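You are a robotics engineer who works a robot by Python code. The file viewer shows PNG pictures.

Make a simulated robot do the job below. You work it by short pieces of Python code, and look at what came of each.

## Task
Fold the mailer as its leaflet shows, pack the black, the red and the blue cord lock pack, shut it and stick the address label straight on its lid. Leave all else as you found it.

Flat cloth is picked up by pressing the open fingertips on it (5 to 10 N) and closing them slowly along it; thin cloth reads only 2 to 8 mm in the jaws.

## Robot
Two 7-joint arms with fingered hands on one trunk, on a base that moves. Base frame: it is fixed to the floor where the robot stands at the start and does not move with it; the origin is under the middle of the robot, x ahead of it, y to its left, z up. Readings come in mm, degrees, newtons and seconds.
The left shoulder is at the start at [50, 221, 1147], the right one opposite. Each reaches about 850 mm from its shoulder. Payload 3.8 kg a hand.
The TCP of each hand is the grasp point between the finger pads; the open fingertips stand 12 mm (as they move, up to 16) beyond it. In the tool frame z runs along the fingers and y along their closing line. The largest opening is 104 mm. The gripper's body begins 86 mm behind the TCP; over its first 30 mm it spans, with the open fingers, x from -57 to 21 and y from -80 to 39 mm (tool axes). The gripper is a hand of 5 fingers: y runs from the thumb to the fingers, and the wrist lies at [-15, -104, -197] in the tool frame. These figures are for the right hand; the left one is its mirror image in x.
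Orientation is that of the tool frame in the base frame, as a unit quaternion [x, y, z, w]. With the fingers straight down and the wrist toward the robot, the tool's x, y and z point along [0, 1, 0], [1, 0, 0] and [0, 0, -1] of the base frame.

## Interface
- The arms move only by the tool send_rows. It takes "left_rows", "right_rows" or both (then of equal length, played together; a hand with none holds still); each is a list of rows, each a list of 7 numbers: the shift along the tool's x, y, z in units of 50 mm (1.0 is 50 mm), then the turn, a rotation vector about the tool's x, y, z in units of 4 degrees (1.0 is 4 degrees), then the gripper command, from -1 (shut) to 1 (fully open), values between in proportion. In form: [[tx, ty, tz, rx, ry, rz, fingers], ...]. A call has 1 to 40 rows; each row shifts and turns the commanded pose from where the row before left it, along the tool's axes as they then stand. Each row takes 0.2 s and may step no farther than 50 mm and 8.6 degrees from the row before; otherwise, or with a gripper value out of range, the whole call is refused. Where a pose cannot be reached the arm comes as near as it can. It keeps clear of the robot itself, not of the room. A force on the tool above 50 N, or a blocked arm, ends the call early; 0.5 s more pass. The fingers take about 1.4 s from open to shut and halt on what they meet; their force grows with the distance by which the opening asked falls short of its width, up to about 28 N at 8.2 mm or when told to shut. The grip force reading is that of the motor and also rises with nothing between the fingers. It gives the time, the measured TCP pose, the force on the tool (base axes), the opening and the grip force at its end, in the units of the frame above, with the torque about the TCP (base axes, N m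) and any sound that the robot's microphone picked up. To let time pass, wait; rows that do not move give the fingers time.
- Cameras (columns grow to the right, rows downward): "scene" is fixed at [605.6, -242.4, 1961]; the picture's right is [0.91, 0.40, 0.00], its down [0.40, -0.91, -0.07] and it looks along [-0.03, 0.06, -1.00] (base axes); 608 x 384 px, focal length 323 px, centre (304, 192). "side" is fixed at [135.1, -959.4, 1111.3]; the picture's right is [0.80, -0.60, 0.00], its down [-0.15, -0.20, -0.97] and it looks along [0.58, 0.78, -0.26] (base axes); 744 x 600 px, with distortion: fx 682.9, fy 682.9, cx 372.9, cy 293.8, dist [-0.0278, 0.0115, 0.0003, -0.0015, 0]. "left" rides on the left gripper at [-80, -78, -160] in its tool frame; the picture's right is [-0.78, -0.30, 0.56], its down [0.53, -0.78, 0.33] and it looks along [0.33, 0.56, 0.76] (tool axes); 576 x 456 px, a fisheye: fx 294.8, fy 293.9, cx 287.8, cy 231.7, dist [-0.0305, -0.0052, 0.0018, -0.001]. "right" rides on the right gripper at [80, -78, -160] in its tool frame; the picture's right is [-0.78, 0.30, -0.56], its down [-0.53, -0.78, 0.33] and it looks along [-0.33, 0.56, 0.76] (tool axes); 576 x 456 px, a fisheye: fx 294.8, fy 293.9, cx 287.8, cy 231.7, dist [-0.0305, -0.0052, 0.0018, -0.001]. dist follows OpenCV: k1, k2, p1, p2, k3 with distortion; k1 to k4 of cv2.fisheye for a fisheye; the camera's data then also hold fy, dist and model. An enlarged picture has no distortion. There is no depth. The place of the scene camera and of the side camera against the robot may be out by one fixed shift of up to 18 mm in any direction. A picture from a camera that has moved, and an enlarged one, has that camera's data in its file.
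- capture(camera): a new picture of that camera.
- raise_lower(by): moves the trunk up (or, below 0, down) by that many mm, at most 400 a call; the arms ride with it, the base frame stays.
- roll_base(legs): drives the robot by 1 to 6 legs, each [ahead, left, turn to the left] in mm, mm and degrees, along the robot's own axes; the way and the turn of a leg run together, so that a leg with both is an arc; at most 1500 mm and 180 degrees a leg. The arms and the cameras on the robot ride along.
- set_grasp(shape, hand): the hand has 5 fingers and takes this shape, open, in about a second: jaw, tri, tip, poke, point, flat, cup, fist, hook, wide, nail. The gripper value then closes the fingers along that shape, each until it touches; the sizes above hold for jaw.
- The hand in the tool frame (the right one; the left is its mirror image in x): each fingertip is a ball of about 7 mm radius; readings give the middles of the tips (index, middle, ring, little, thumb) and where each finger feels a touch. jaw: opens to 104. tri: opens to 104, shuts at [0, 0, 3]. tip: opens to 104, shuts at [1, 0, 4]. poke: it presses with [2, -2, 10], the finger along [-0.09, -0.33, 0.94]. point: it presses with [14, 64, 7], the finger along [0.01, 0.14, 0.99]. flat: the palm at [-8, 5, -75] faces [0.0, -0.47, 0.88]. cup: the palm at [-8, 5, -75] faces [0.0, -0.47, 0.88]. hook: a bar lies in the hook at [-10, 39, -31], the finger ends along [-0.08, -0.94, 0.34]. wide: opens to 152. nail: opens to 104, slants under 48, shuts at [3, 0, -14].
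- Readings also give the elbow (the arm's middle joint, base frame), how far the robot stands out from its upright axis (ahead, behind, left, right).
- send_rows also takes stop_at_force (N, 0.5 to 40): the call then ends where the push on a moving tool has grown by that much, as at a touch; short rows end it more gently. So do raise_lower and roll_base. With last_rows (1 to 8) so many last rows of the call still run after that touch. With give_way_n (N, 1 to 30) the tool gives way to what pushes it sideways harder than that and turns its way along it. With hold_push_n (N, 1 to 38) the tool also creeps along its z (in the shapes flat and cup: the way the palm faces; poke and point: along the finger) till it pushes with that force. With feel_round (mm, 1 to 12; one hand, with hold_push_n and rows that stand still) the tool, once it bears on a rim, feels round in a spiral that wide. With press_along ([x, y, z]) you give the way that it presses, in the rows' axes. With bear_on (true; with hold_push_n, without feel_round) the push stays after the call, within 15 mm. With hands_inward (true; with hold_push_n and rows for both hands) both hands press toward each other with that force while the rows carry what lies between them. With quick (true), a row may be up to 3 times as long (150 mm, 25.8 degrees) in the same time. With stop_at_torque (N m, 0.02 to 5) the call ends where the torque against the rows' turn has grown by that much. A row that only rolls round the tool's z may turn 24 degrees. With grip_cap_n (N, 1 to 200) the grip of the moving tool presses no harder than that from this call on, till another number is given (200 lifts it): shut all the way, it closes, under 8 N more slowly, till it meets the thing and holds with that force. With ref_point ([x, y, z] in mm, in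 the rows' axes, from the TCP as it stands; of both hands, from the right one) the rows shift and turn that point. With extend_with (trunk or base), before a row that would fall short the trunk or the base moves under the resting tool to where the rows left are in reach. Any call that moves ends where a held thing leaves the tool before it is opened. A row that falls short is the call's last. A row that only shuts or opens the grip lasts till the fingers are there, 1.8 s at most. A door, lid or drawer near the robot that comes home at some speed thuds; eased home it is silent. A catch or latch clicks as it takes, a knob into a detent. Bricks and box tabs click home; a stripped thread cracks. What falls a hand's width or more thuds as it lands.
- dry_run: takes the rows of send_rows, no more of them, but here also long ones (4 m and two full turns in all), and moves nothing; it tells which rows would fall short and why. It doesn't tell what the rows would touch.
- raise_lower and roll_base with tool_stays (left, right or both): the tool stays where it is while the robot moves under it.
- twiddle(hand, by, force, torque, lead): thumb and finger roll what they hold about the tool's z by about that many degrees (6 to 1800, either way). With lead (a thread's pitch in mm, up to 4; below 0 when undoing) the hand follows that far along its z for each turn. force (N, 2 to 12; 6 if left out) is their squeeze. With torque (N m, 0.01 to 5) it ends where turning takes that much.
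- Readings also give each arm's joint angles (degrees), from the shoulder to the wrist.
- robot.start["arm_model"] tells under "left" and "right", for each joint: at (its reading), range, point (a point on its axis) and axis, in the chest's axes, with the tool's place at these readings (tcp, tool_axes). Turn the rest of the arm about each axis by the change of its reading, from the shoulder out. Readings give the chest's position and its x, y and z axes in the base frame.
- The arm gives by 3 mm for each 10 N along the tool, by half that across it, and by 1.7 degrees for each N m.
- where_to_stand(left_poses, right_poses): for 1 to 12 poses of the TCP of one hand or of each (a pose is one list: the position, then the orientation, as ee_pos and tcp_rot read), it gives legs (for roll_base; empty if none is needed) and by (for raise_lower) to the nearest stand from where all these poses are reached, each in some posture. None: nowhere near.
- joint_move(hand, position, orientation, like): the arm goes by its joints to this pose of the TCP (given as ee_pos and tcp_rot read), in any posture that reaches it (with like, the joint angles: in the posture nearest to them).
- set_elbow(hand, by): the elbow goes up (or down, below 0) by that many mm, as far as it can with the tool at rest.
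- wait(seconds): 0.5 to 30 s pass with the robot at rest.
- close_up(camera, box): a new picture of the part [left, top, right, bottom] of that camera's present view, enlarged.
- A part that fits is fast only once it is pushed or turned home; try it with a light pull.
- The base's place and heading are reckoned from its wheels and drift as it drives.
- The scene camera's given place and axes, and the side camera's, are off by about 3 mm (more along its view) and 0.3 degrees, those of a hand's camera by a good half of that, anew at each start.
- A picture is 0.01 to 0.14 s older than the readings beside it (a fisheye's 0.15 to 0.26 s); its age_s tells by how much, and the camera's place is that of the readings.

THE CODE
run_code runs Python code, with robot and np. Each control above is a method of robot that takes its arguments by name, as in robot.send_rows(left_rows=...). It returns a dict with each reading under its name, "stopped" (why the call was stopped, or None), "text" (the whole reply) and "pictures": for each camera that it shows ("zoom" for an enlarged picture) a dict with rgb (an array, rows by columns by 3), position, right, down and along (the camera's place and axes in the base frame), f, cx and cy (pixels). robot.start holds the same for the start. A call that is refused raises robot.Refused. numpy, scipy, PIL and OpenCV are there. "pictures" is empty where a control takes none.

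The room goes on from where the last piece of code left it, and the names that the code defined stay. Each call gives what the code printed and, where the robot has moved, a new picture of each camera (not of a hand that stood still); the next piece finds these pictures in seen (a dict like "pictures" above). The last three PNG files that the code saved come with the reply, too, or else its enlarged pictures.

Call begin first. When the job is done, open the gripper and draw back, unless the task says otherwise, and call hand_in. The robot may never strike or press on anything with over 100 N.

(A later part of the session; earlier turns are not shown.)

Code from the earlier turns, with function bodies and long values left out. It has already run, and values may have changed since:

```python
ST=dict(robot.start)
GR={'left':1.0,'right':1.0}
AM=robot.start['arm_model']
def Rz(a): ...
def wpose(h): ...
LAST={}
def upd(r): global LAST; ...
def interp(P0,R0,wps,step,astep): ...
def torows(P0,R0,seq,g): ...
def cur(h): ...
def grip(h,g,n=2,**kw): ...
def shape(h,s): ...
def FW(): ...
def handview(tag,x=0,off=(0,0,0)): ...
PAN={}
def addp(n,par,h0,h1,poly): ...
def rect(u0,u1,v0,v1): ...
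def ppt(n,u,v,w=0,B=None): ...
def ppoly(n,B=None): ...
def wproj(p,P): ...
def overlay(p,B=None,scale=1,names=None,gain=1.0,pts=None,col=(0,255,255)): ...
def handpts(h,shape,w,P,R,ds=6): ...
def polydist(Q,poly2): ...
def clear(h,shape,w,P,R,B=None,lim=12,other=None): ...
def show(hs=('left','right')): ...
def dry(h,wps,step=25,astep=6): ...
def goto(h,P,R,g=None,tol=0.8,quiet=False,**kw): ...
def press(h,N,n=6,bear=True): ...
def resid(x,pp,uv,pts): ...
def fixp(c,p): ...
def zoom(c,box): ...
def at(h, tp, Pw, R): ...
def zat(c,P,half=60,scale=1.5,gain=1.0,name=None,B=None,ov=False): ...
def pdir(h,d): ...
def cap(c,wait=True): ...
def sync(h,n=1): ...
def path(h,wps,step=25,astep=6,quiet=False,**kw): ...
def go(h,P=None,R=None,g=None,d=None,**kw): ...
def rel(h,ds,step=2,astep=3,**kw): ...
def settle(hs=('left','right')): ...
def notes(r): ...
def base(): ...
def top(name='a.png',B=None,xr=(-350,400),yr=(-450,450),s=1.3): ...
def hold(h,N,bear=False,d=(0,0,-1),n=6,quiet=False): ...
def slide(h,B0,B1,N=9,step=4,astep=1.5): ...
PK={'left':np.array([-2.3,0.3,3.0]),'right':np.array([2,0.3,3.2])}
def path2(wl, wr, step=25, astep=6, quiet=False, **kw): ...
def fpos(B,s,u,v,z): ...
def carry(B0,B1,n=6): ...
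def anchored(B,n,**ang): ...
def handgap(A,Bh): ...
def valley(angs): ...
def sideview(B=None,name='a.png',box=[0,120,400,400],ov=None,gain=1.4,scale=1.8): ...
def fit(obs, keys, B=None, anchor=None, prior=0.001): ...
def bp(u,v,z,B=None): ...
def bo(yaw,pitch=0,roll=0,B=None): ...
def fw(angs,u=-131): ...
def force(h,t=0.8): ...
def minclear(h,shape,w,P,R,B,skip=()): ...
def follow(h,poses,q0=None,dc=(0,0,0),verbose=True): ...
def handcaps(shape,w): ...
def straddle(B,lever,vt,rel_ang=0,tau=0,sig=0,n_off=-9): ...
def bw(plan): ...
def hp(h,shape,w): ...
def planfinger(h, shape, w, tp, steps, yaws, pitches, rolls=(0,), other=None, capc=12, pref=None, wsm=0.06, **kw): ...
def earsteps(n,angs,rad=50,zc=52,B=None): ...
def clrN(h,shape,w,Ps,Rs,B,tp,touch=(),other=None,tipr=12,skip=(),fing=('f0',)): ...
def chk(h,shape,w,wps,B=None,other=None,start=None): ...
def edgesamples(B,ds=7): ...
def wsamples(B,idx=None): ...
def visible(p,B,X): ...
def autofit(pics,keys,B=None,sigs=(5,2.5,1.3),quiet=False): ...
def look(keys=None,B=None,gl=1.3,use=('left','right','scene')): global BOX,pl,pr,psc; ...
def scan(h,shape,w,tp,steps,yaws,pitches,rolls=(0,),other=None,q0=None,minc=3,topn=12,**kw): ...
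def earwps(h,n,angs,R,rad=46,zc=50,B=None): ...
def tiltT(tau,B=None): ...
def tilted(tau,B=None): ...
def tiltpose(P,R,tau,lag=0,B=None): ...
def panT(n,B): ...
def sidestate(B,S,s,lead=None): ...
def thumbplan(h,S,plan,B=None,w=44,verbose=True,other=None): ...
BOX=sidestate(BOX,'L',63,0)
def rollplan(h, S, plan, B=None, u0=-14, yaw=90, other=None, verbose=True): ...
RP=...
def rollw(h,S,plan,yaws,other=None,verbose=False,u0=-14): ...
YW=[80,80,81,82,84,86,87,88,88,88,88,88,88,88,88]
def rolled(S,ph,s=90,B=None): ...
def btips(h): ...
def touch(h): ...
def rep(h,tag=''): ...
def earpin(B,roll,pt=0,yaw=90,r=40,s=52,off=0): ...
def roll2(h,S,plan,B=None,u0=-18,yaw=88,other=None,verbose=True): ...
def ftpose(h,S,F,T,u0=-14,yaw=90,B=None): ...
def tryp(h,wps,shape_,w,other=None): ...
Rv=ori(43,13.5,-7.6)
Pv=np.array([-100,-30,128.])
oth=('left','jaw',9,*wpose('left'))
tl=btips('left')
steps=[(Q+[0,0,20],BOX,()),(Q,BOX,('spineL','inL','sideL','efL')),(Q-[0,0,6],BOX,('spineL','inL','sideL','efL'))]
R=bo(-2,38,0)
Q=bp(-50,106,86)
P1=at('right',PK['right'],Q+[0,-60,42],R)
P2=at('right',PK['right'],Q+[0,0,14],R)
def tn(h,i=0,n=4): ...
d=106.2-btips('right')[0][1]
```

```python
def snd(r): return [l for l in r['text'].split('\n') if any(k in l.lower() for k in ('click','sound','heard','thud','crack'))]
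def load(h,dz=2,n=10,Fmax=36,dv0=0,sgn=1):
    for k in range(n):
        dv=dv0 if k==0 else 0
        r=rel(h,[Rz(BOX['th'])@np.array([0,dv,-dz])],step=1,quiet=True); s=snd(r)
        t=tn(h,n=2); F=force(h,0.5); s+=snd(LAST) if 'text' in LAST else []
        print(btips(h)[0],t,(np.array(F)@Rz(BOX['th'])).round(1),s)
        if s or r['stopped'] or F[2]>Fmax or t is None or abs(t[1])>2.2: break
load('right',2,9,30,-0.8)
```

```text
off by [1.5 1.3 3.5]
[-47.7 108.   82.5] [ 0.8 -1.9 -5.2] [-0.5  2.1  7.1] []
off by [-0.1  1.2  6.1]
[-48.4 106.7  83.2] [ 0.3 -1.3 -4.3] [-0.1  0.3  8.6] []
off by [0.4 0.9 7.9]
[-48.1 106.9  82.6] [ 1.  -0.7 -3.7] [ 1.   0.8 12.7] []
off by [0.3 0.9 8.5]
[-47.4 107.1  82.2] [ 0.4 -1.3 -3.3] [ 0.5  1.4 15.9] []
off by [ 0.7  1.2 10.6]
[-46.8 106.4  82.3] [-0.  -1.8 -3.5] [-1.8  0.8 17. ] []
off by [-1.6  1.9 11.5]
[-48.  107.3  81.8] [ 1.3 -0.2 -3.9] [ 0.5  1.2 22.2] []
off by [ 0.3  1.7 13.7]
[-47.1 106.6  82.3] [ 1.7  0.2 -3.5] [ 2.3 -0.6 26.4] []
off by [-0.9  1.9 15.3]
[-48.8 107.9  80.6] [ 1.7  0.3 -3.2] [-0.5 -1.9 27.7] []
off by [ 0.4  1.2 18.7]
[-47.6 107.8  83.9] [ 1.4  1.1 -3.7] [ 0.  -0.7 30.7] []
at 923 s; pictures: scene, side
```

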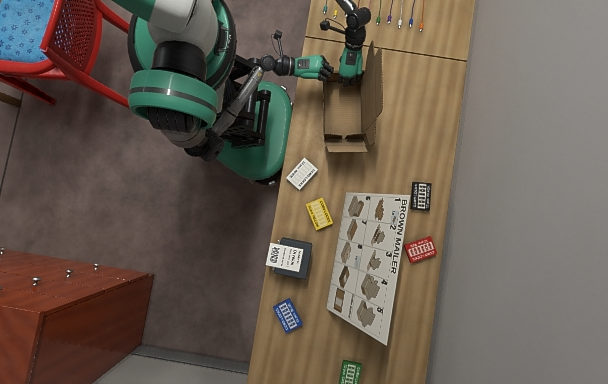

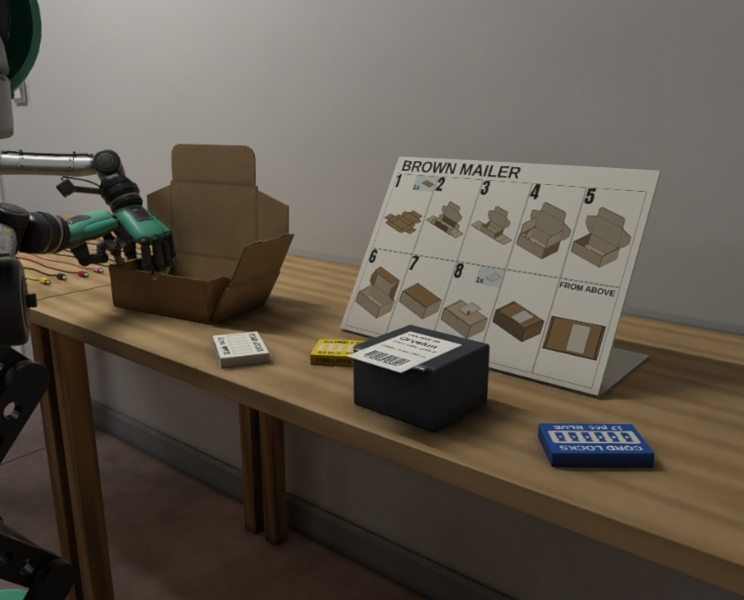

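```python
show('left'); show('right')
z=zat('right',bp(-62,110,74),22,1.5,1.6,'a.png')
z=zat('scene',bp(-20,107,20),20,1.5,2.5,'b.png')
z=zat('left',Q,60,1.5,1.4,'c.png')
```

```text
L P [-63.4 122.5  32.5] ypr [-91.2  -2.2   0.1] F [ 0.6 -0.2  5.6] w 7.7 idx [-69.3 112.   29.7] th [-63.4 131.6  30.6] el [-299  425  264] q [ 48  40 -61  91  84 -64 -55] {'touch': [[-6.3, 5.9, 3.1], [9.7, 3.9, 4.3], None, None, [0.9, -3.4, 2.3]]}
R P [-118.5  109.8   84.4] ypr [ 4.5 39.6  0.6] F [ 0.1 -0.7 30.7] w 0.2 idx [-115.6  112.6   83.9] th [-147.5  113.2  113.7] el [-497 -200  140] q [ -2   8 -58 110 -68 -58  69] {'touch': [[3.8, 2.7, 8.7], None, None, None, None]}
at 924 s; pictures: scene, side, a.png, b.png, c.png
```

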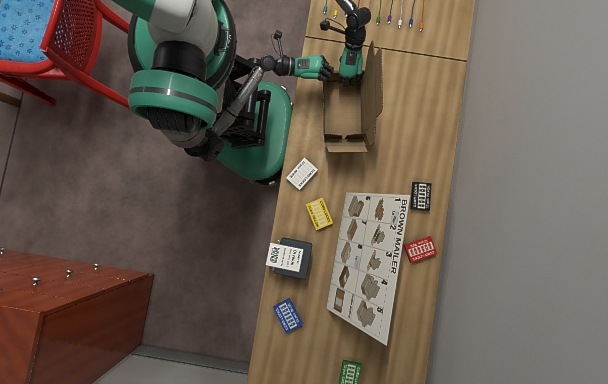

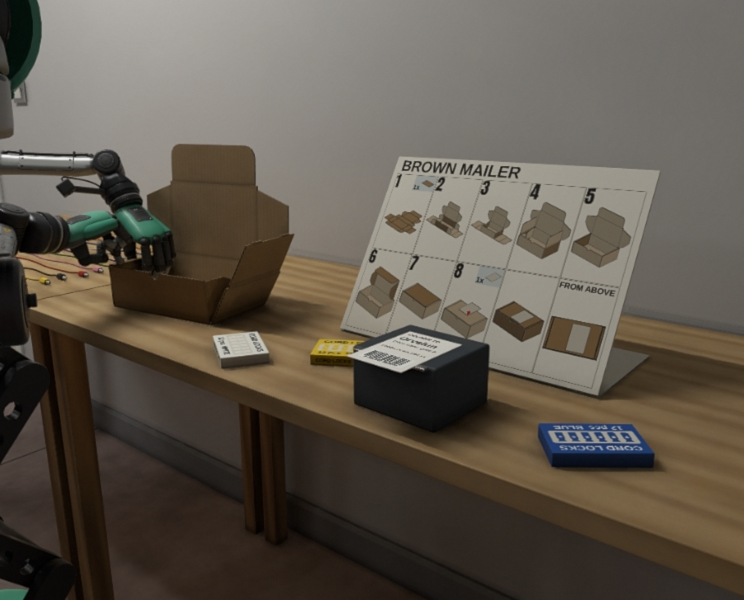

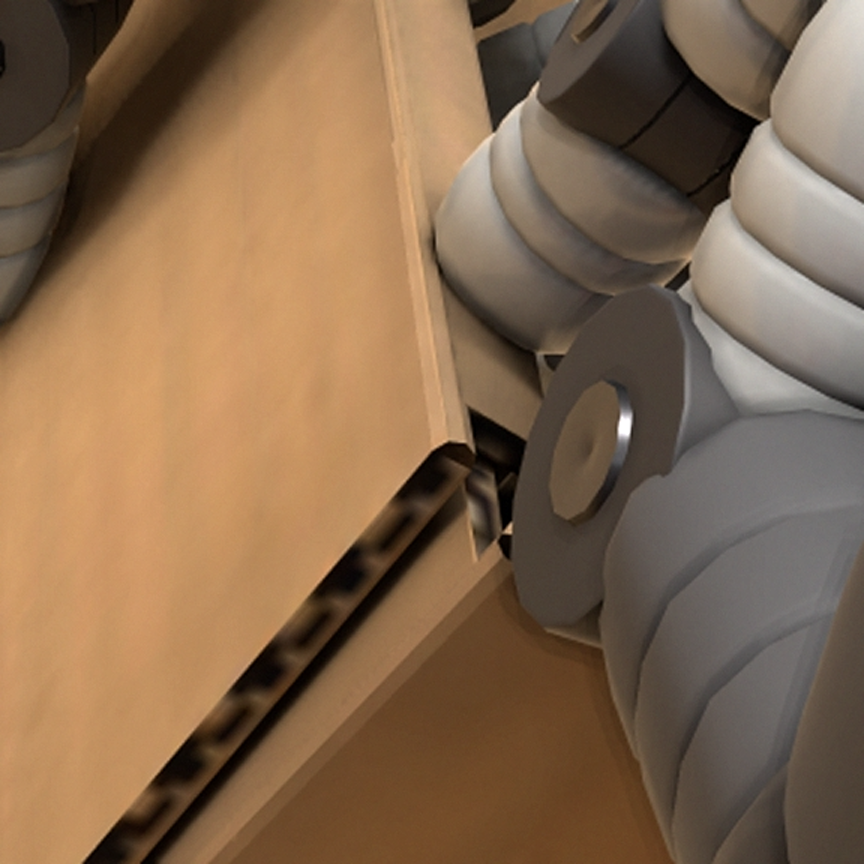

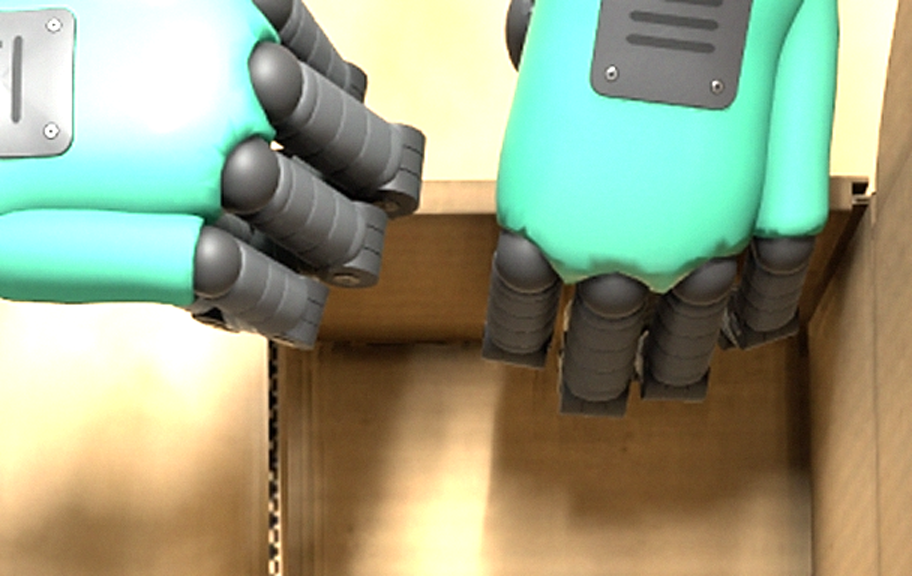

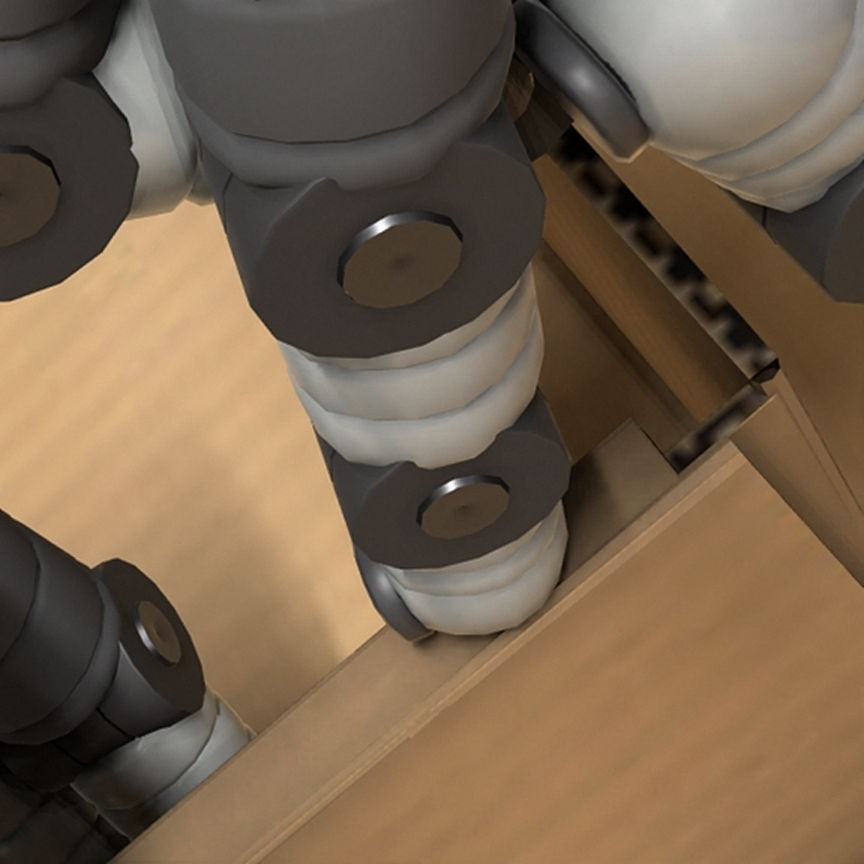

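```python
SND=[]
STD=('t','trunk travel left (down, up)','robot x, y, heading','stands out','chest position','chest axes')
def upd(r):
    global LAST
    LAST=r
    for k,v in r.items():
        if k!='pictures': ST[k]=v
    for l in r['text'].split('\n'):
        if any(w in l.lower() for w in ('click','sound','heard','thud','crack','microphone')):
            SND.append((r.get('t'),l)); print('  ** SOUND',r.get('t'),l)
    return r
load('right',2,2,35)
show('left')
for k in range(3):
    rel('right',[[0,0,7]],step=2,quiet=True); print(btips('right')[0],tn('right',n=2),force('right',0.5), wpose('left')[0].round(1))
rel('right',[[0,0,10]],step=3); settle(('right',)); show('left')
z=zat('right',bp(-62,110,74),22,1.5,1.6,'a.png')
z=zat('left',Q,60,1.5,1.4,'c.png')
```

```text
off by [ 0.6  1.4 20.8]
[-48.8 107.3  81.6] [ 2.3  1.4 -3.4] [ 0.7 -1.3 34.2] []
off by [-2.3  1.7 20.9]
[-50.3 106.7  80.4] [ 3.   1.4 -3.5] [-1.7 -0.2 37.2] []
L P [-63.6 122.7  32.3] ypr [-91.2  -2.2   0.1] F [ 1.4 -0.9  7.3] w 7.7 idx [-69.5 112.2  29.5] th [-63.6 131.7  30.4] el [-301  426  265] q [ 48  40 -61  91  84 -64 -55] {'touch': [[-6.2, 5.5, 2.8], [9.7, 4.4, 3.5], None, None, [1.0, -3.4, 2.3]]}
off by [ 1.   1.7 15.2]
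[-48.  107.2  80.9] [ 3.1  1.7 -3.1] [ 1.6 -0.7 26.9] [-63.6 122.4  32.1]
off by [ 3.3 -0.1 10. ]
[-48.2 105.9  82.1] [ 3.8  0.6 -4.6] [ 1.1 -1.4 16.2] [-63.5 122.6  32.1]
[-50.  107.5  81.8] [ 0.7 -0.4 -4.9] [0.9 0.1 4.1] [-64.7 121.9  33.1]
R P [-116.3  107.5   92.6] ypr [ 4.6 38.  -0.1] F [-0.2  0.5 -0.3] w 0.2 idx [-116.4  111.2   89.7] th [-144.9  111.6  123.3] el [-494 -194  142] q [ -2   7 -57 112 -64 -59  64] 
L P [-64.7 121.9  33.1] ypr [-91.3  -2.2  -0.1] F [-2.1 -0.3  6.5] w 8.4 idx [-70.6 111.4  30.3] th [-64.7 130.9  31.3] el [-301  426  265] q [ 48  40 -61  91  84 -64 -54] {'touch': [[-6.2, 5.6, 3.1], [10.7, 3.1, 3.4], None, None, [1.0, -3.9, 2.9]]}
at 940 s; pictures: scene, right, side, a.png, c.png
```

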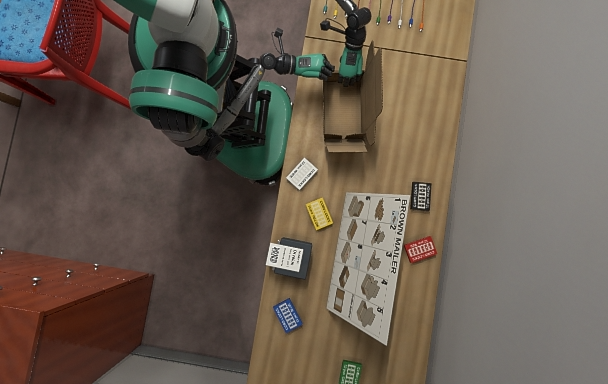

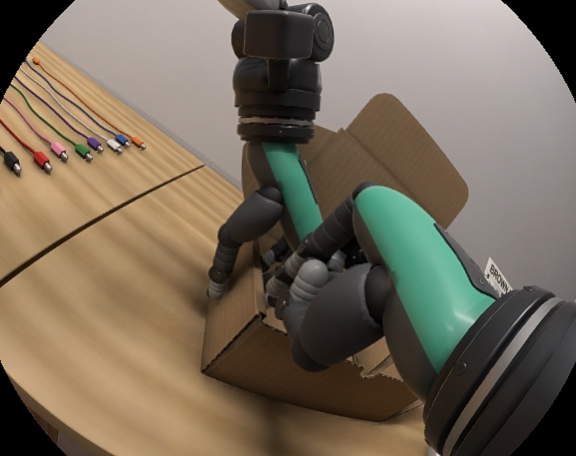

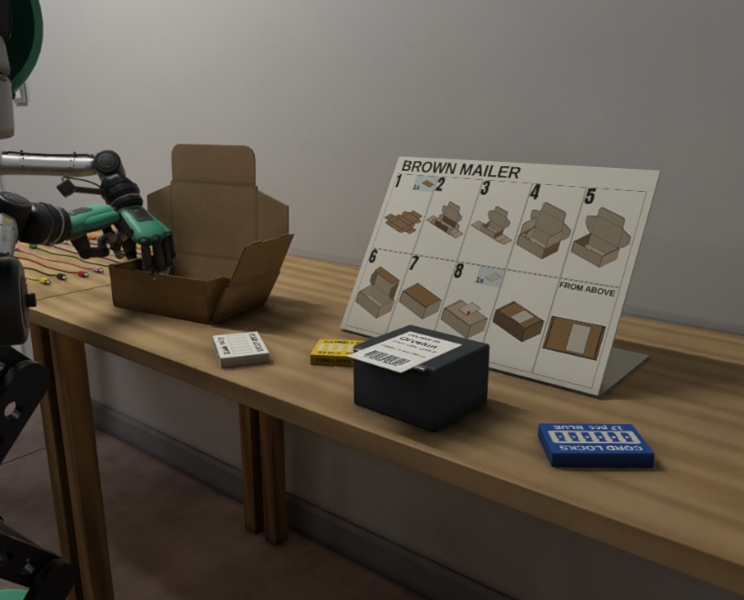

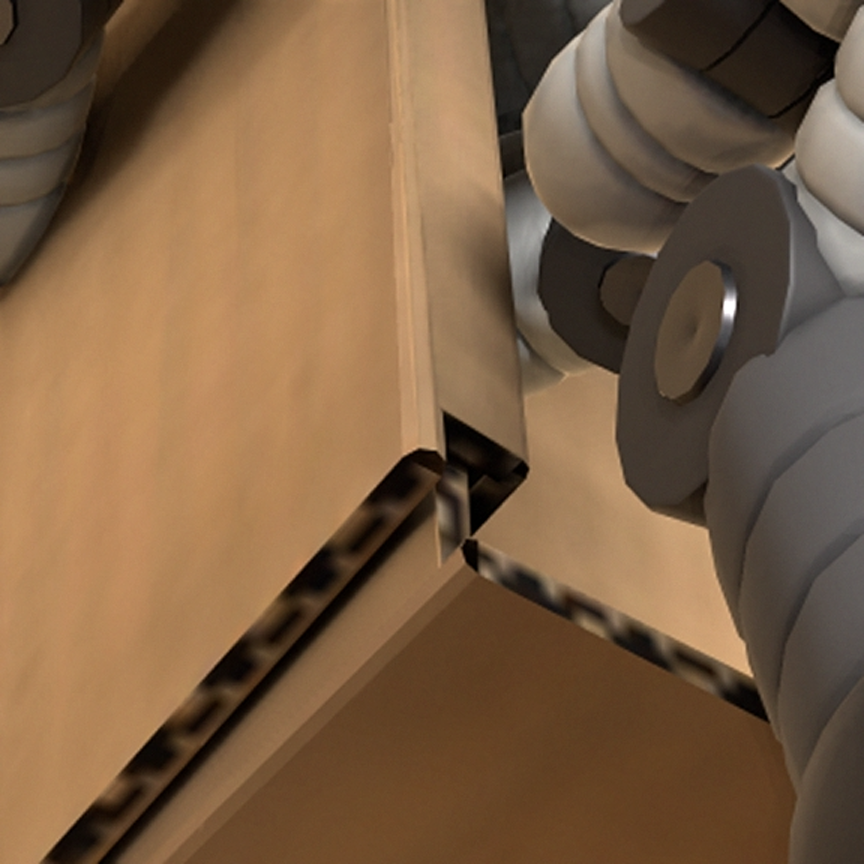

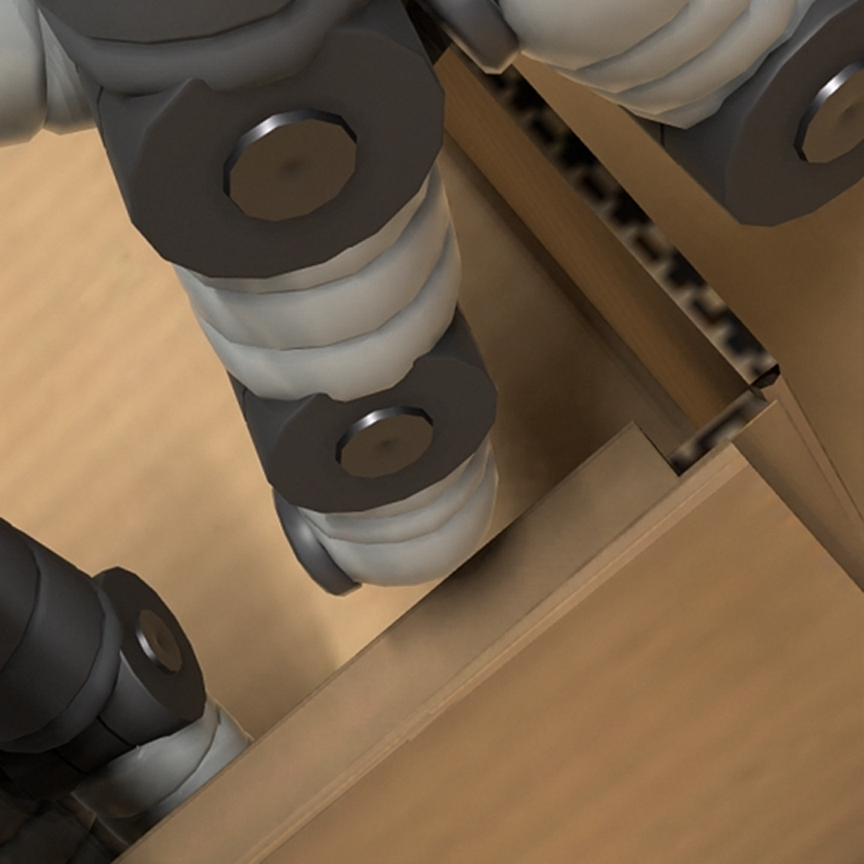

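```python
path('right',[(P2+[0,-10,8],R),(P1,R),(Pv,Rv),(bp(-5,-20,135),bo(80,25,0))],step=18,astep=6)
z=zat('right',bp(-36,107,8),28,1.5,2.5,'a.png')
z=zat('right',bp(0,107,38),60,1.5,2.2,'b.png')
```

```text
R P [-59.   -8.8 136. ] ypr [86.5 24.9 -0.1] F [0.7 0.6 0.2] w 0.2 idx [-61.4  -7.2 133.1] th [-66.6 -28.8 172.2] el [-333 -360  254] q [ 39  41 -44  97 104 -60 -63]
at 945 s; pictures: scene, right, side, a.png, b.png
```

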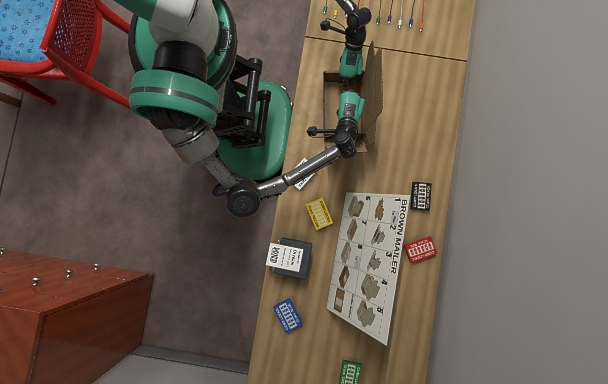

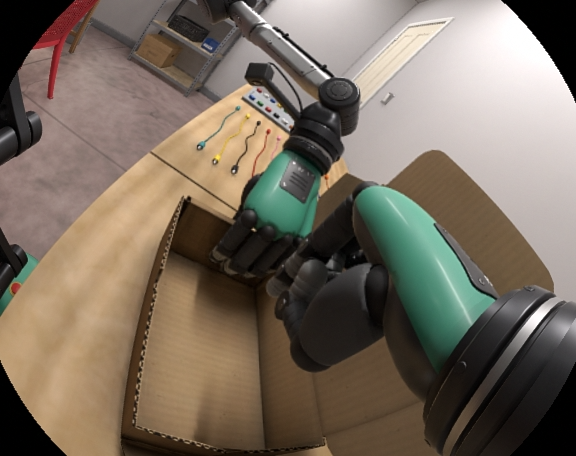

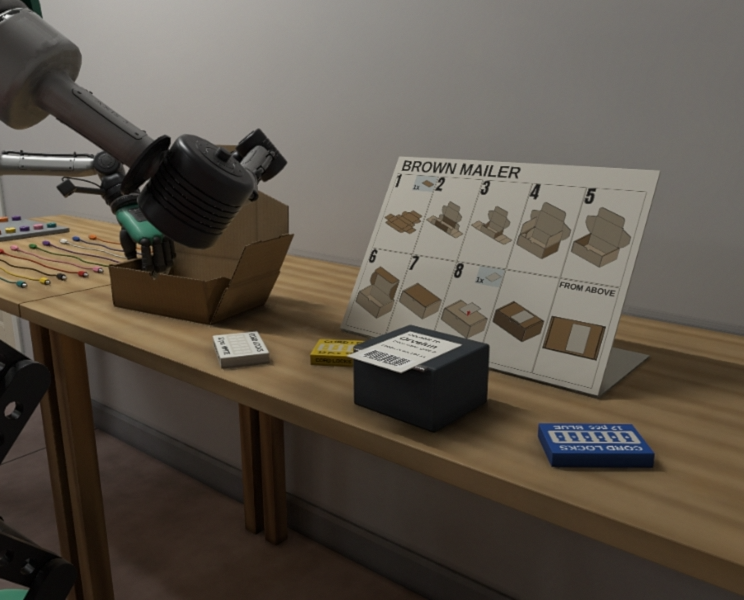

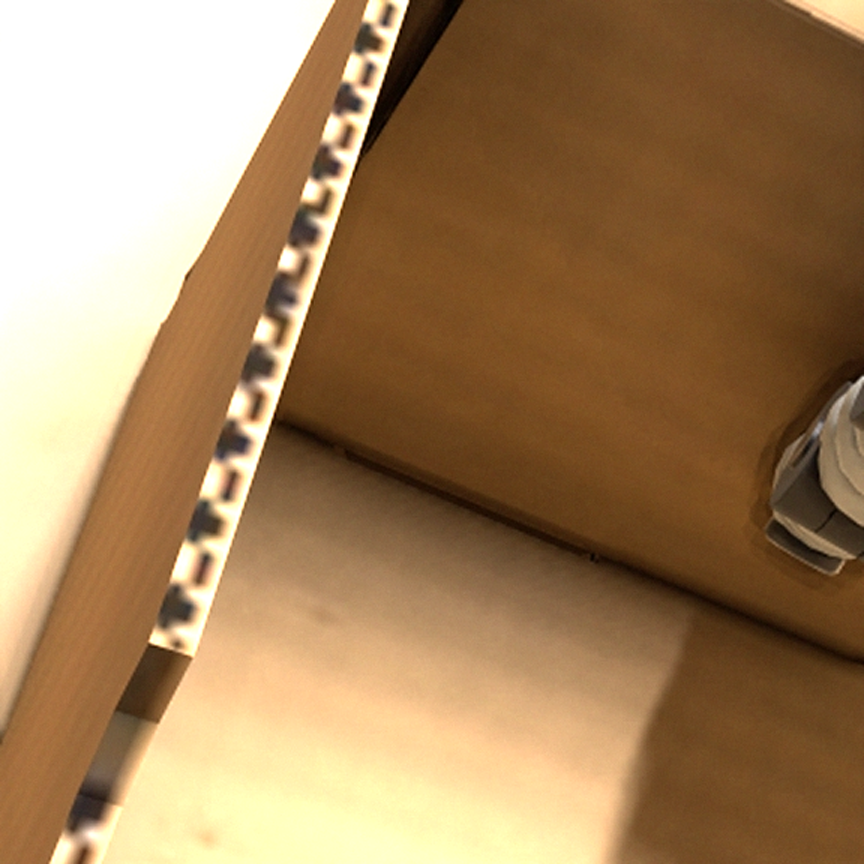

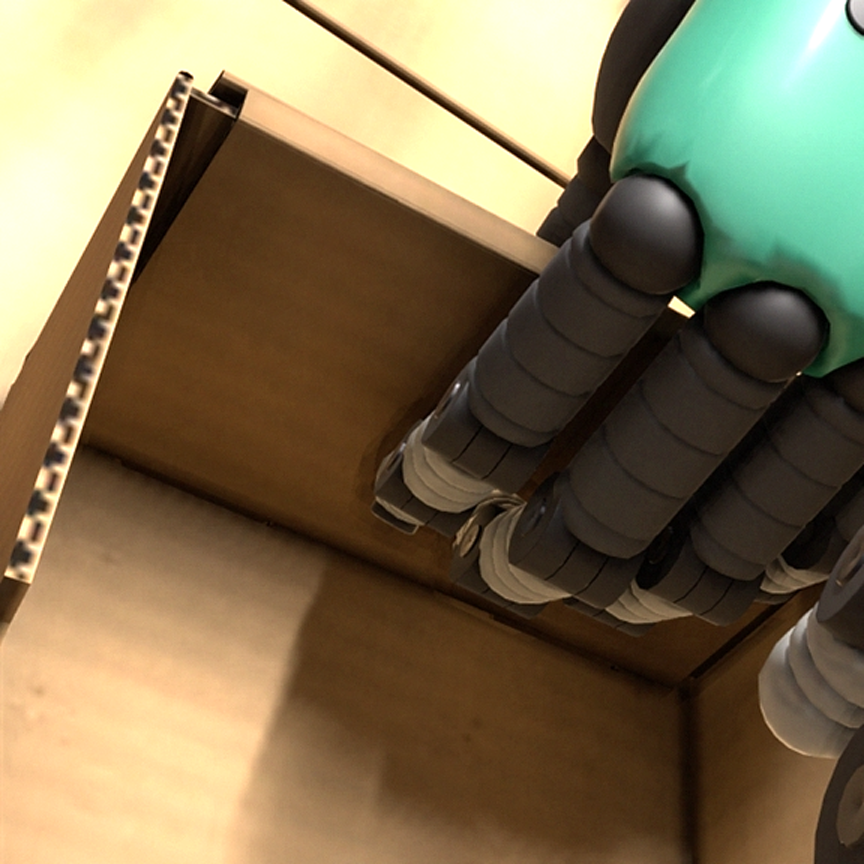

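```python
grip('left',20/52-1,n=3); show('left')
grip('left',40/52-1,n=3); show('left')
settle(('left',)); 
B=dict(BOX); B['spineL']=88; B['inL']=92; BOX=B
look(['x','y','th','back','front','sideR','lid'],B)
z=zat('right',bp(0,107,38),60,1.5,2.2,'b.png')
```

```text
L P [-66.7 122.9  29.9] ypr [-91.1  -2.5  -0.2] F [ 0.1 -0.3  0. ] w 19.2 idx [-72.7 106.3  24.6] th [-66.4 140.5  27.2] el [-300  427  266] q [ 48  40 -61  91  84 -64 -55] 
L P [-66.7 123.   29.7] ypr [-91.1  -2.5  -0.3] F [0.1 0.4 0.1] w 38.6 idx [-73.2  96.7  25. ] th [-66.1 151.3  27.3] el [-300  427  266] q [ 48  40 -61  91  84 -64 -55] 
{'x': -54.2, 'y': 11.4, 'th': 6.7, 'back': 88.3, 'front': 86.7, 'sideR': 60.3, 'lid': -0.5}
at 951 s; pictures: scene, left, side, a.png, c.png, b.png
```

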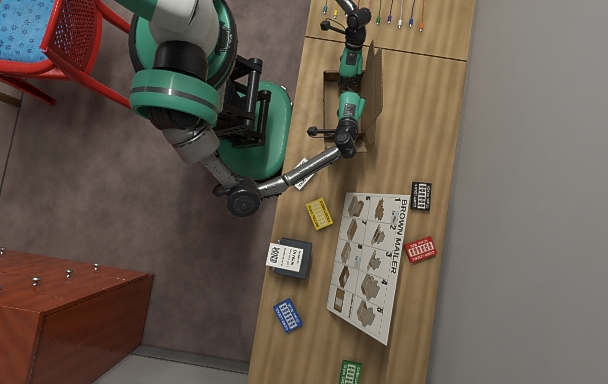

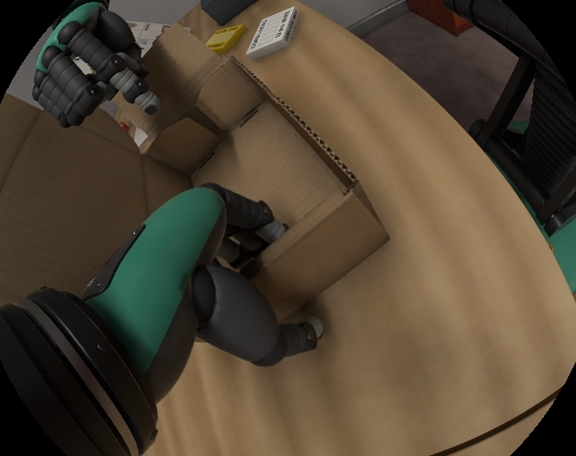

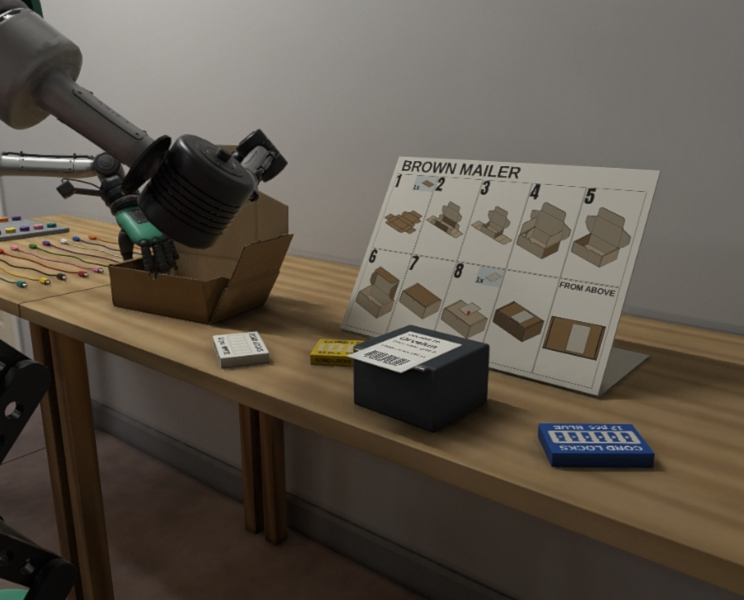

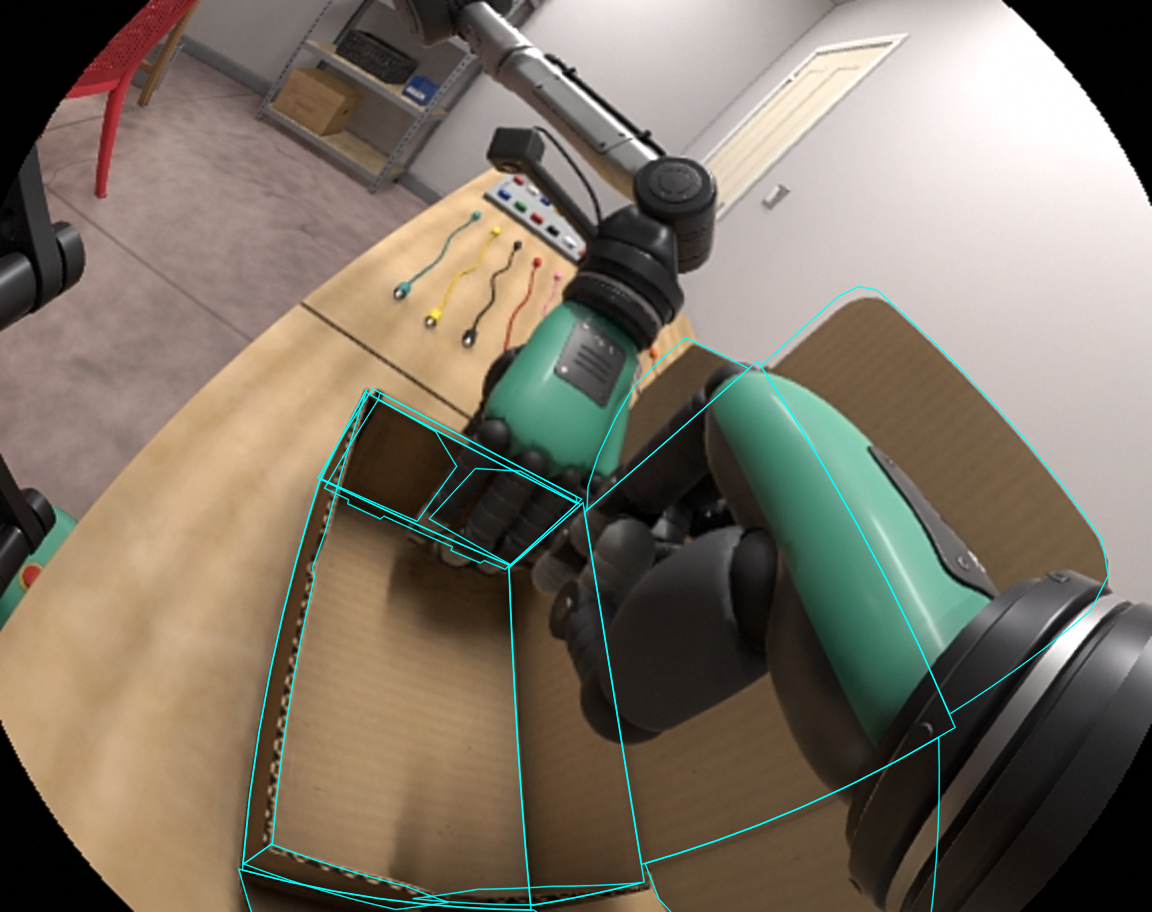

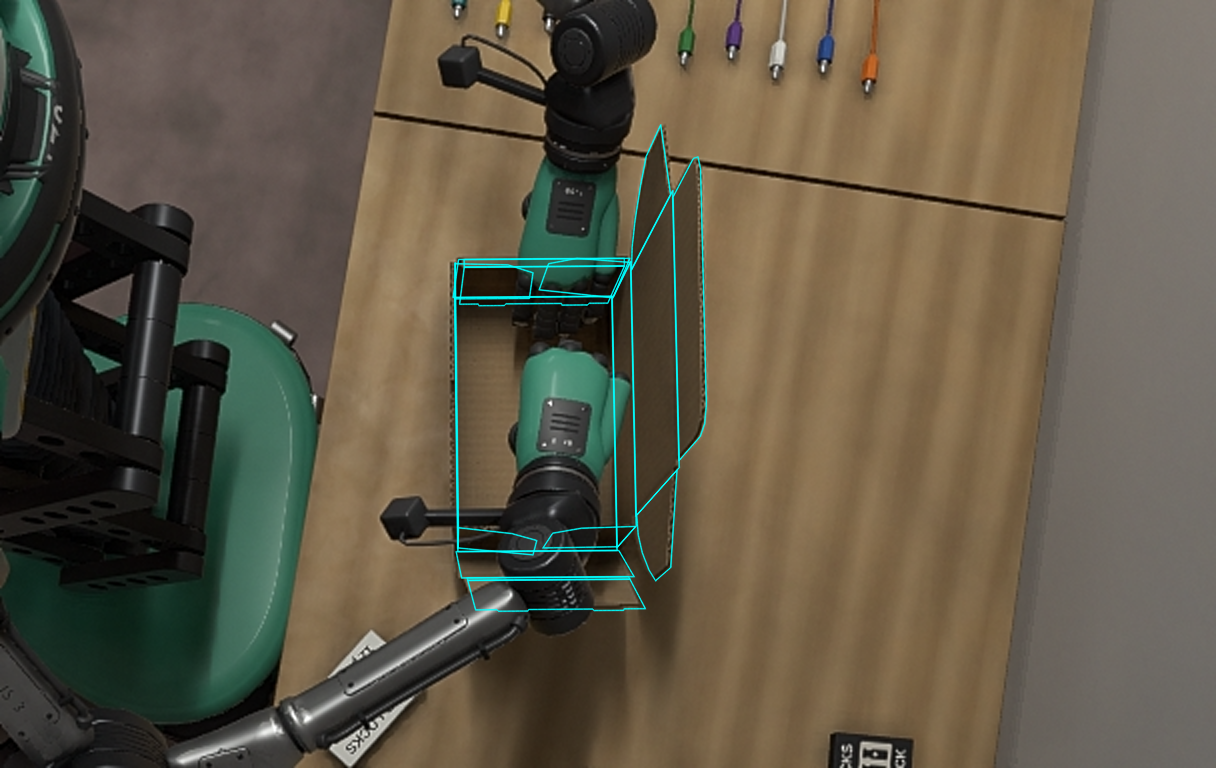

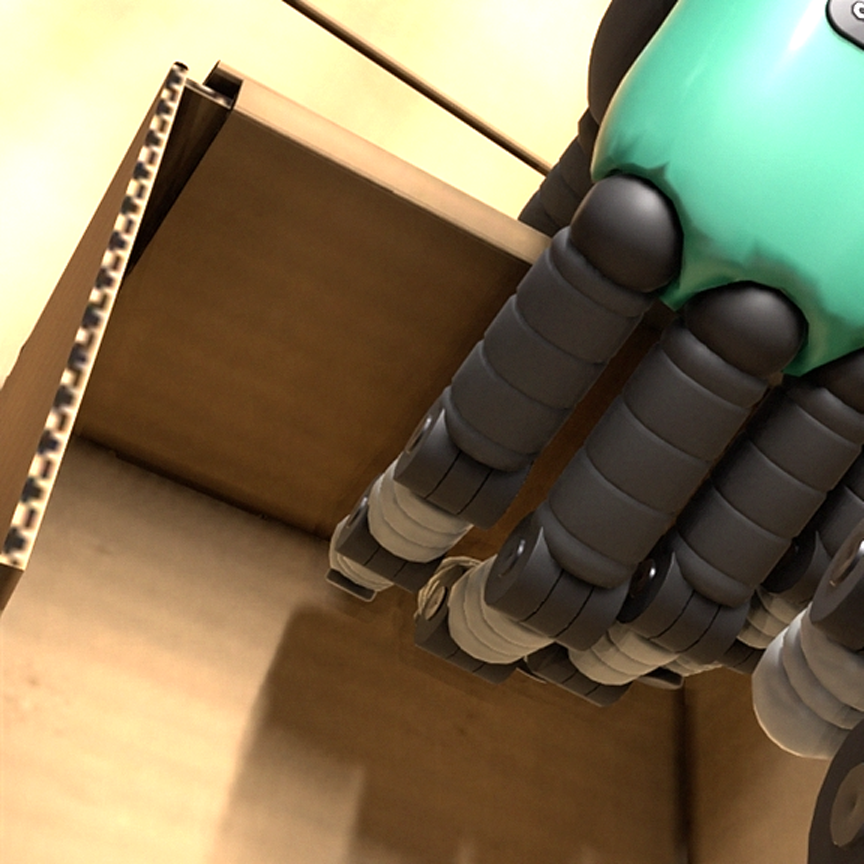

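```python
BOX['sideR']=61
QH=bp(-12,40,10)
steps=[(QH+[0,0,90],BOX,()),(QH+[0,0,40],BOX,()),(QH,BOX,('floor','table'))]
print(list(PAN.keys()))
scan('left','poke',0,PK['left'],steps,[-90,-75,-60,-45,-30],[10,19,28],[-8,0,8],topn=10,minc=0)
RPr=[(61,0,64,-52,0,-14),(61,0,64,-52,0,0)]+RP[2:]
wr=rollw('right','R',RPr,YW,None,verbose=True)
```

```text
['floor', 'front', 'back', 'lid', 'tuck', 'sideL', 'spineL', 'inL', 'efL', 'ebL', 'dustL', 'sideR', 'spineR', 'inR', 'efR', 'ebR', 'dustR']
[-45.  10.   0.] clr 12.1 front:t step 2 ikerr 0.0 margin 24 [ 36  40 -56 120  28 -58  28] elz 214
[-60.  10.   8.] clr 11.0 inL:t step 2 ikerr 0.0 margin 25 [ 39  42 -58 119  36 -53  10] elz 223
[-60.  10.   0.] clr 7.6 inL:t step 2 ikerr 0.0 margin 28 [ 40  43 -57 116  48 -51   7] elz 229
[-45.  10.   8.] clr 7.3 front:t step 2 ikerr 0.0 margin 22 [ 36  38 -58 122  19 -63  28] elz 208
[-45.  19.   0.] clr 6.7 front:t step 2 ikerr 0.0 margin 21 [ 24  41 -49 123  20 -48  27] elz 198
[-45.  10.  -8.] clr 6.4 inL:palm step 2 ikerr 0.0 margin 26 [ 35  42 -54 118  38 -53  27] elz 219
[-75.  10.   8.] clr 5.0 inL:t step 2 ikerr 0.0 margin 30 [ 42  44 -58 114  57 -49 -14] elz 235
[-60.  19.   8.] clr 4.4 inL:t step 2 ikerr 0.0 margin 24 [ 29  44 -52 120  34 -42   6] elz 214
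[-60.  10.  -8.] clr 4.3 inL:t step 2 ikerr 0.0 margin 32 [ 41  43 -55 112  59 -49   3] elz 232
[-30.  10.   0.] clr 3.8 front:t step 2 ikerr 0.0 margin 22 [ 33  35 -56 122  12 -69  44] elz 199
61 0 P [ -42. -217.   92.] pt 52 w 57 {'leaflet': ('wristA', -1)}
61 0 P [ -43. -205.   98.] pt 52 w 57 {'inR': ('f0', 0), 'leaflet': ('wristA', 4)}
72 10 P [ -48. -169.  113.] pt 52 w 57 {'inR': ('f0', 0)}
82 16 P [ -51. -137.  116.] pt 54 w 57 {'inR': ('f0', 0)}
90 24 P [ -54. -110.  111.] pt 55 w 57 {'inR': ('f0', 0), 'leaflet': ('wristA', 6)}
90 45 P [-56. -93.  99.] pt 54 w 57 {'sideR': ('t', 0), 'spineR': ('t', 2), 'inR': ('f0', 0), 'efR': ('t', -3), 'leaflet': ('wristA', -2)}
90 60 P [-57. -88.  94.] pt 43 w 56.8 {'sideR': ('t', 0), 'spineR': ('t', 4), 'inR': ('f1', 0), 'efR': ('t', -3)}
90 75 P [-57. -84.  86.] pt 35 w 55.7 {'sideR': ('t', -1), 'spineR': ('t', 5), 'inR': ('f1', 0), 'efR': ('t', -5)}
90 90 P [-58. -81.  79.] pt 26 w 54.2 {'sideR': ('t', -2), 'spineR': ('t', 5), 'inR': ('f1', 0), 'efR': ('t', -6)}
90 105 P [-58. -79.  70.] pt 17 w 51.4 {'sideR': ('t', -2), 'spineR': ('t', 4), 'inR': ('f1', 0), 'efR': ('t', -6)}
90 120 P [-58. -80.  62.] pt 8 w 46.0 {'sideR': ('t', -2), 'spineR': ('t', 2), 'inR': ('f1', 0), 'efR': ('t', -6)}
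90 135 P [-57. -83.  55.] pt 1 w 38.4 {'sideR': ('t', -2), 'spineR': ('t', 1), 'inR': ('f1', 0), 'efR': ('t', -6)}
90 150 P [-57. -88.  51.] pt -4 w 28.5 {'sideR': ('t', -2), 'spineR': ('t', 1), 'inR': ('f1', -1), 'efR': ('t', -6)}
90 165 P [-56. -93.  47.] pt -6 w 18.2 {'sideR': ('t', -2), 'spineR': ('t', 2), 'inR': ('f1', -1), 'efR': ('t', -6)}
90 180 P [-55. -98.  46.] pt -7 w 8.5 {'sideR': ('t', -2), 'spineR': ('t', 4), 'inR': ('f2', -1), 'efR': ('t', -6), 'ebR': ('f2', 4)}
at 951 s; pictures: none, as the robot has not moved
```

```python
YWr=[72,72,73,74,75,77,81,85,88,88,88,88,88,88,88]
RL=bo(-50,10,3); PL=at('left',PK['left'],QH,RL)
othL=('left','poke',0,PL,RL)
wr=rollw('right','R',RPr,YWr,othL,verbose=True,u0=-12)
Pa=wr[0][0]+np.array([-15,-25,75]); Ra=wr[0][1]
tryp('right',[(bp(-25,-60,190),bo(75,30)),(bp(-30,-200,200),bo(70,45)),(Pa,Ra)],'poke',0,('left','jaw',40,*wpose('left')))
res=follow('right',[(p,r) for p,r,_ in interp(*cur('right'),[(bp(-25,-60,190),bo(75,30)),(bp(-30,-200,200),bo(70,45)),(Pa,Ra)],40,10)]+[(w[0],w[1]) for w in wr],verbose=False)
for r in res[-17:]: print(r[0].round(),round(r[1],1),r[3].round())
print(AM['right']['range'])
```

```text
61 0 P [ -40. -217.   92.] pt 52 w 57 {}
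61 0 P [ -42. -205.   98.] pt 52 w 57 {'inR': ('f0', 0)}
72 10 P [ -46. -169.  113.] pt 52 w 57 {'inR': ('f0', 0)}
82 16 P [ -50. -137.  116.] pt 54 w 57 {'inR': ('f0', 0)}
90 24 P [ -53. -109.  111.] pt 55 w 57 {'inR': ('f0', 0)}
90 45 P [-55. -93.  99.] pt 54 w 57 {'sideR': ('t', 0), 'spineR': ('t', 2), 'inR': ('f0', 0), 'efR': ('t', -3)}
90 60 P [-55. -88.  94.] pt 43 w 56.8 {'sideR': ('t', 0), 'spineR': ('t', 4), 'inR': ('f0', 0), 'efR': ('t', -3)}
90 75 P [-55. -83.  86.] pt 35 w 55.7 {'sideR': ('t', -1), 'spineR': ('t', 5), 'inR': ('f1', 0), 'efR': ('t', -5)}
90 90 P [-56. -80.  79.] pt 26 w 54.2 {'sideR': ('t', -2), 'spineR': ('t', 5), 'inR': ('f1', 0), 'efR': ('t', -6)}
90 105 P [-56. -79.  70.] pt 17 w 51.4 {'sideR': ('t', -2), 'spineR': ('t', 4), 'inR': ('f1', 0), 'efR': ('t', -6)}
90 120 P [-56. -80.  62.] pt 8 w 46.0 {'sideR': ('t', -2), 'spineR': ('t', 2), 'inR': ('f1', 0), 'efR': ('t', -6)}
90 135 P [-55. -83.  55.] pt 1 w 38.4 {'sideR': ('t', -2), 'spineR': ('t', 1), 'inR': ('f1', 0), 'efR': ('t', -6)}
90 150 P [-55. -88.  51.] pt -4 w 28.5 {'sideR': ('t', -2), 'spineR': ('t', 1), 'inR': ('f1', -1), 'efR': ('t', -7)}
90 165 P [-54. -93.  47.] pt -6 w 18.2 {'sideR': ('t', -2), 'spineR': ('t', 2), 'inR': ('f1', -1), 'efR': ('t', -7)}
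90 180 P [-53. -98.  46.] pt -7 w 8.5 {'sideR': ('t', -2), 'spineR': ('t', 4), 'inR': ('f2', -1), 'efR': ('t', -7), 'ebR': ('f2', 4)}
clear [(29.0, 'tuck:palm'), (49.3, 'tuck:f3'), (44.0, 'inR:f0')]
maxerr 0.0 q4 [100, 103, 106, 105, 103, 101, 98, 95, 92, 86, 79, 72] elz 206
[ 15.  36.   7.  83. 119. -89. -81.] 0.0 [-409. -358.  208.]
[ 18.  35.   7.  73. 121. -94. -87.] 0.0 [-396. -356.  211.]
[ 23.  30.   1.  59. 117. -95. -98.] 0.0 [-373. -331.  203.]
[ 21.  30.   1.  63. 117. -93. -96.] 0.0 [-380. -328.  198.]
[ 18.  28.   1.  72. 116. -89. -92.] 0.0 [-391. -320.  189.]
[ 17.  25.   0.  75. 115. -88. -91.] 0.0 [-394. -306.  181.]
[ 17.  22.  -1.  76. 114. -86. -92.] 0.0 [-395. -294.  175.]
[ 18.  22.  -4.  74. 113. -86. -93.] 0.0 [-390. -289.  174.]
[ 21.  26. -11.  77. 108. -84. -88.] 0.0 [-377. -307.  188.]
[ 26.  30. -19.  79. 105. -83. -85.] 0.0 [-361. -320.  202.]
[ 30.  33. -27.  81. 101. -81. -82.] 0.0 [-347. -331.  217.]
[ 34.  36. -34.  85.  96. -78. -76.] 0.0 [-339. -342.  230.]
[ 38.  38. -41.  87.  91. -76. -70.] 0.0 [-329. -348.  244.]
[ 43.  39. -48.  89.  86. -75. -65.] 0.0 [-318. -352.  256.]
[ 46.  40. -53.  90.  84. -74. -62.] 0.0 [-310. -354.  266.]
[ 48.  41. -56.  89.  84. -73. -61.] 0.0 [-306. -357.  273.]
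[ 50.  42. -58.  89.  84. -72. -61.] 0.0 [-304. -360.  278.]
[[-66.0, 170.0], [-23.0, 147.0], [-147.0, 147.0], [2.0, 144.0], [-164.0, 164.0], [-115.0, 115.0], [-172.0, 172.0]]
at 951 s; pictures: none, as the robot has not moved
```

```python
path('right',[(bp(-25,-60,190),bo(75,30)),(bp(-30,-200,200),bo(70,45)),(Pa,Ra)],step=22,astep=6)
shape('right','jaw'); grip('right',57/52-1,n=2,grip_cap_n=200)
P0,R0=cur('left')
path('left',[(P0+[0,0,85],R0)],step=12)
wl=[(PL+[0,0,110],RL)]
tryp('left',wl,'jaw',40)
path('left',wl,step=15,astep=5)
shape('left','poke'); grip('left',GR['left'],n=1,grip_cap_n=200)
chk('left','poke',0,[(PL+[0,0,20],RL)])
look(['x','y','th','back','front','sideR','lid','efR','ebR'])
```

```text
R P [ -58.  -240.8  167.8] ypr [78.8 51.9 -0. ] F [0.2 1.3 0.6] w 0.2 idx [ -60.  -237.8  165.9] th [ -71.  -273.6  190.8] el [-409 -408  260] q [ 19  52 -14  74 143 -84 -96] 
L P [-68.5 122.7 114.7] ypr [-91.1  -2.5  -0.2] F [-0.4  0.2 -0.8] w 38.6 idx [-75.   96.4 110. ] th [-67.9 150.9 112.3] el [-295  440  294] q [ 53  43 -57 100  87 -72 -47] 
clear [(18.3, 'lid:palm')]
maxerr 0.0 q4 [103, 106, 109, 112, 115, 117, 119, 121] elz 257
L P [-70.3  51.9 122.1] ypr [-43.    9.9   2.7] F [-0.1 -0.6 -0.5] w 38.7 idx [-54.8  29.2 122.8] th [-89.7  70.7 113.8] el [-327  432  247] q [ 39  41 -56 122  32 -59  24] 
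clear [(13.9, 'inL:t')]
{'x': -54.8, 'y': 14.2, 'th': 5.8, 'back': 88.0, 'front': 86.3, 'sideR': 60.5, 'lid': -0.7, 'efR': 81.6, 'ebR': 86.3}
at 964 s; pictures: scene, right, left, side, a.png, b.png, c.png
```

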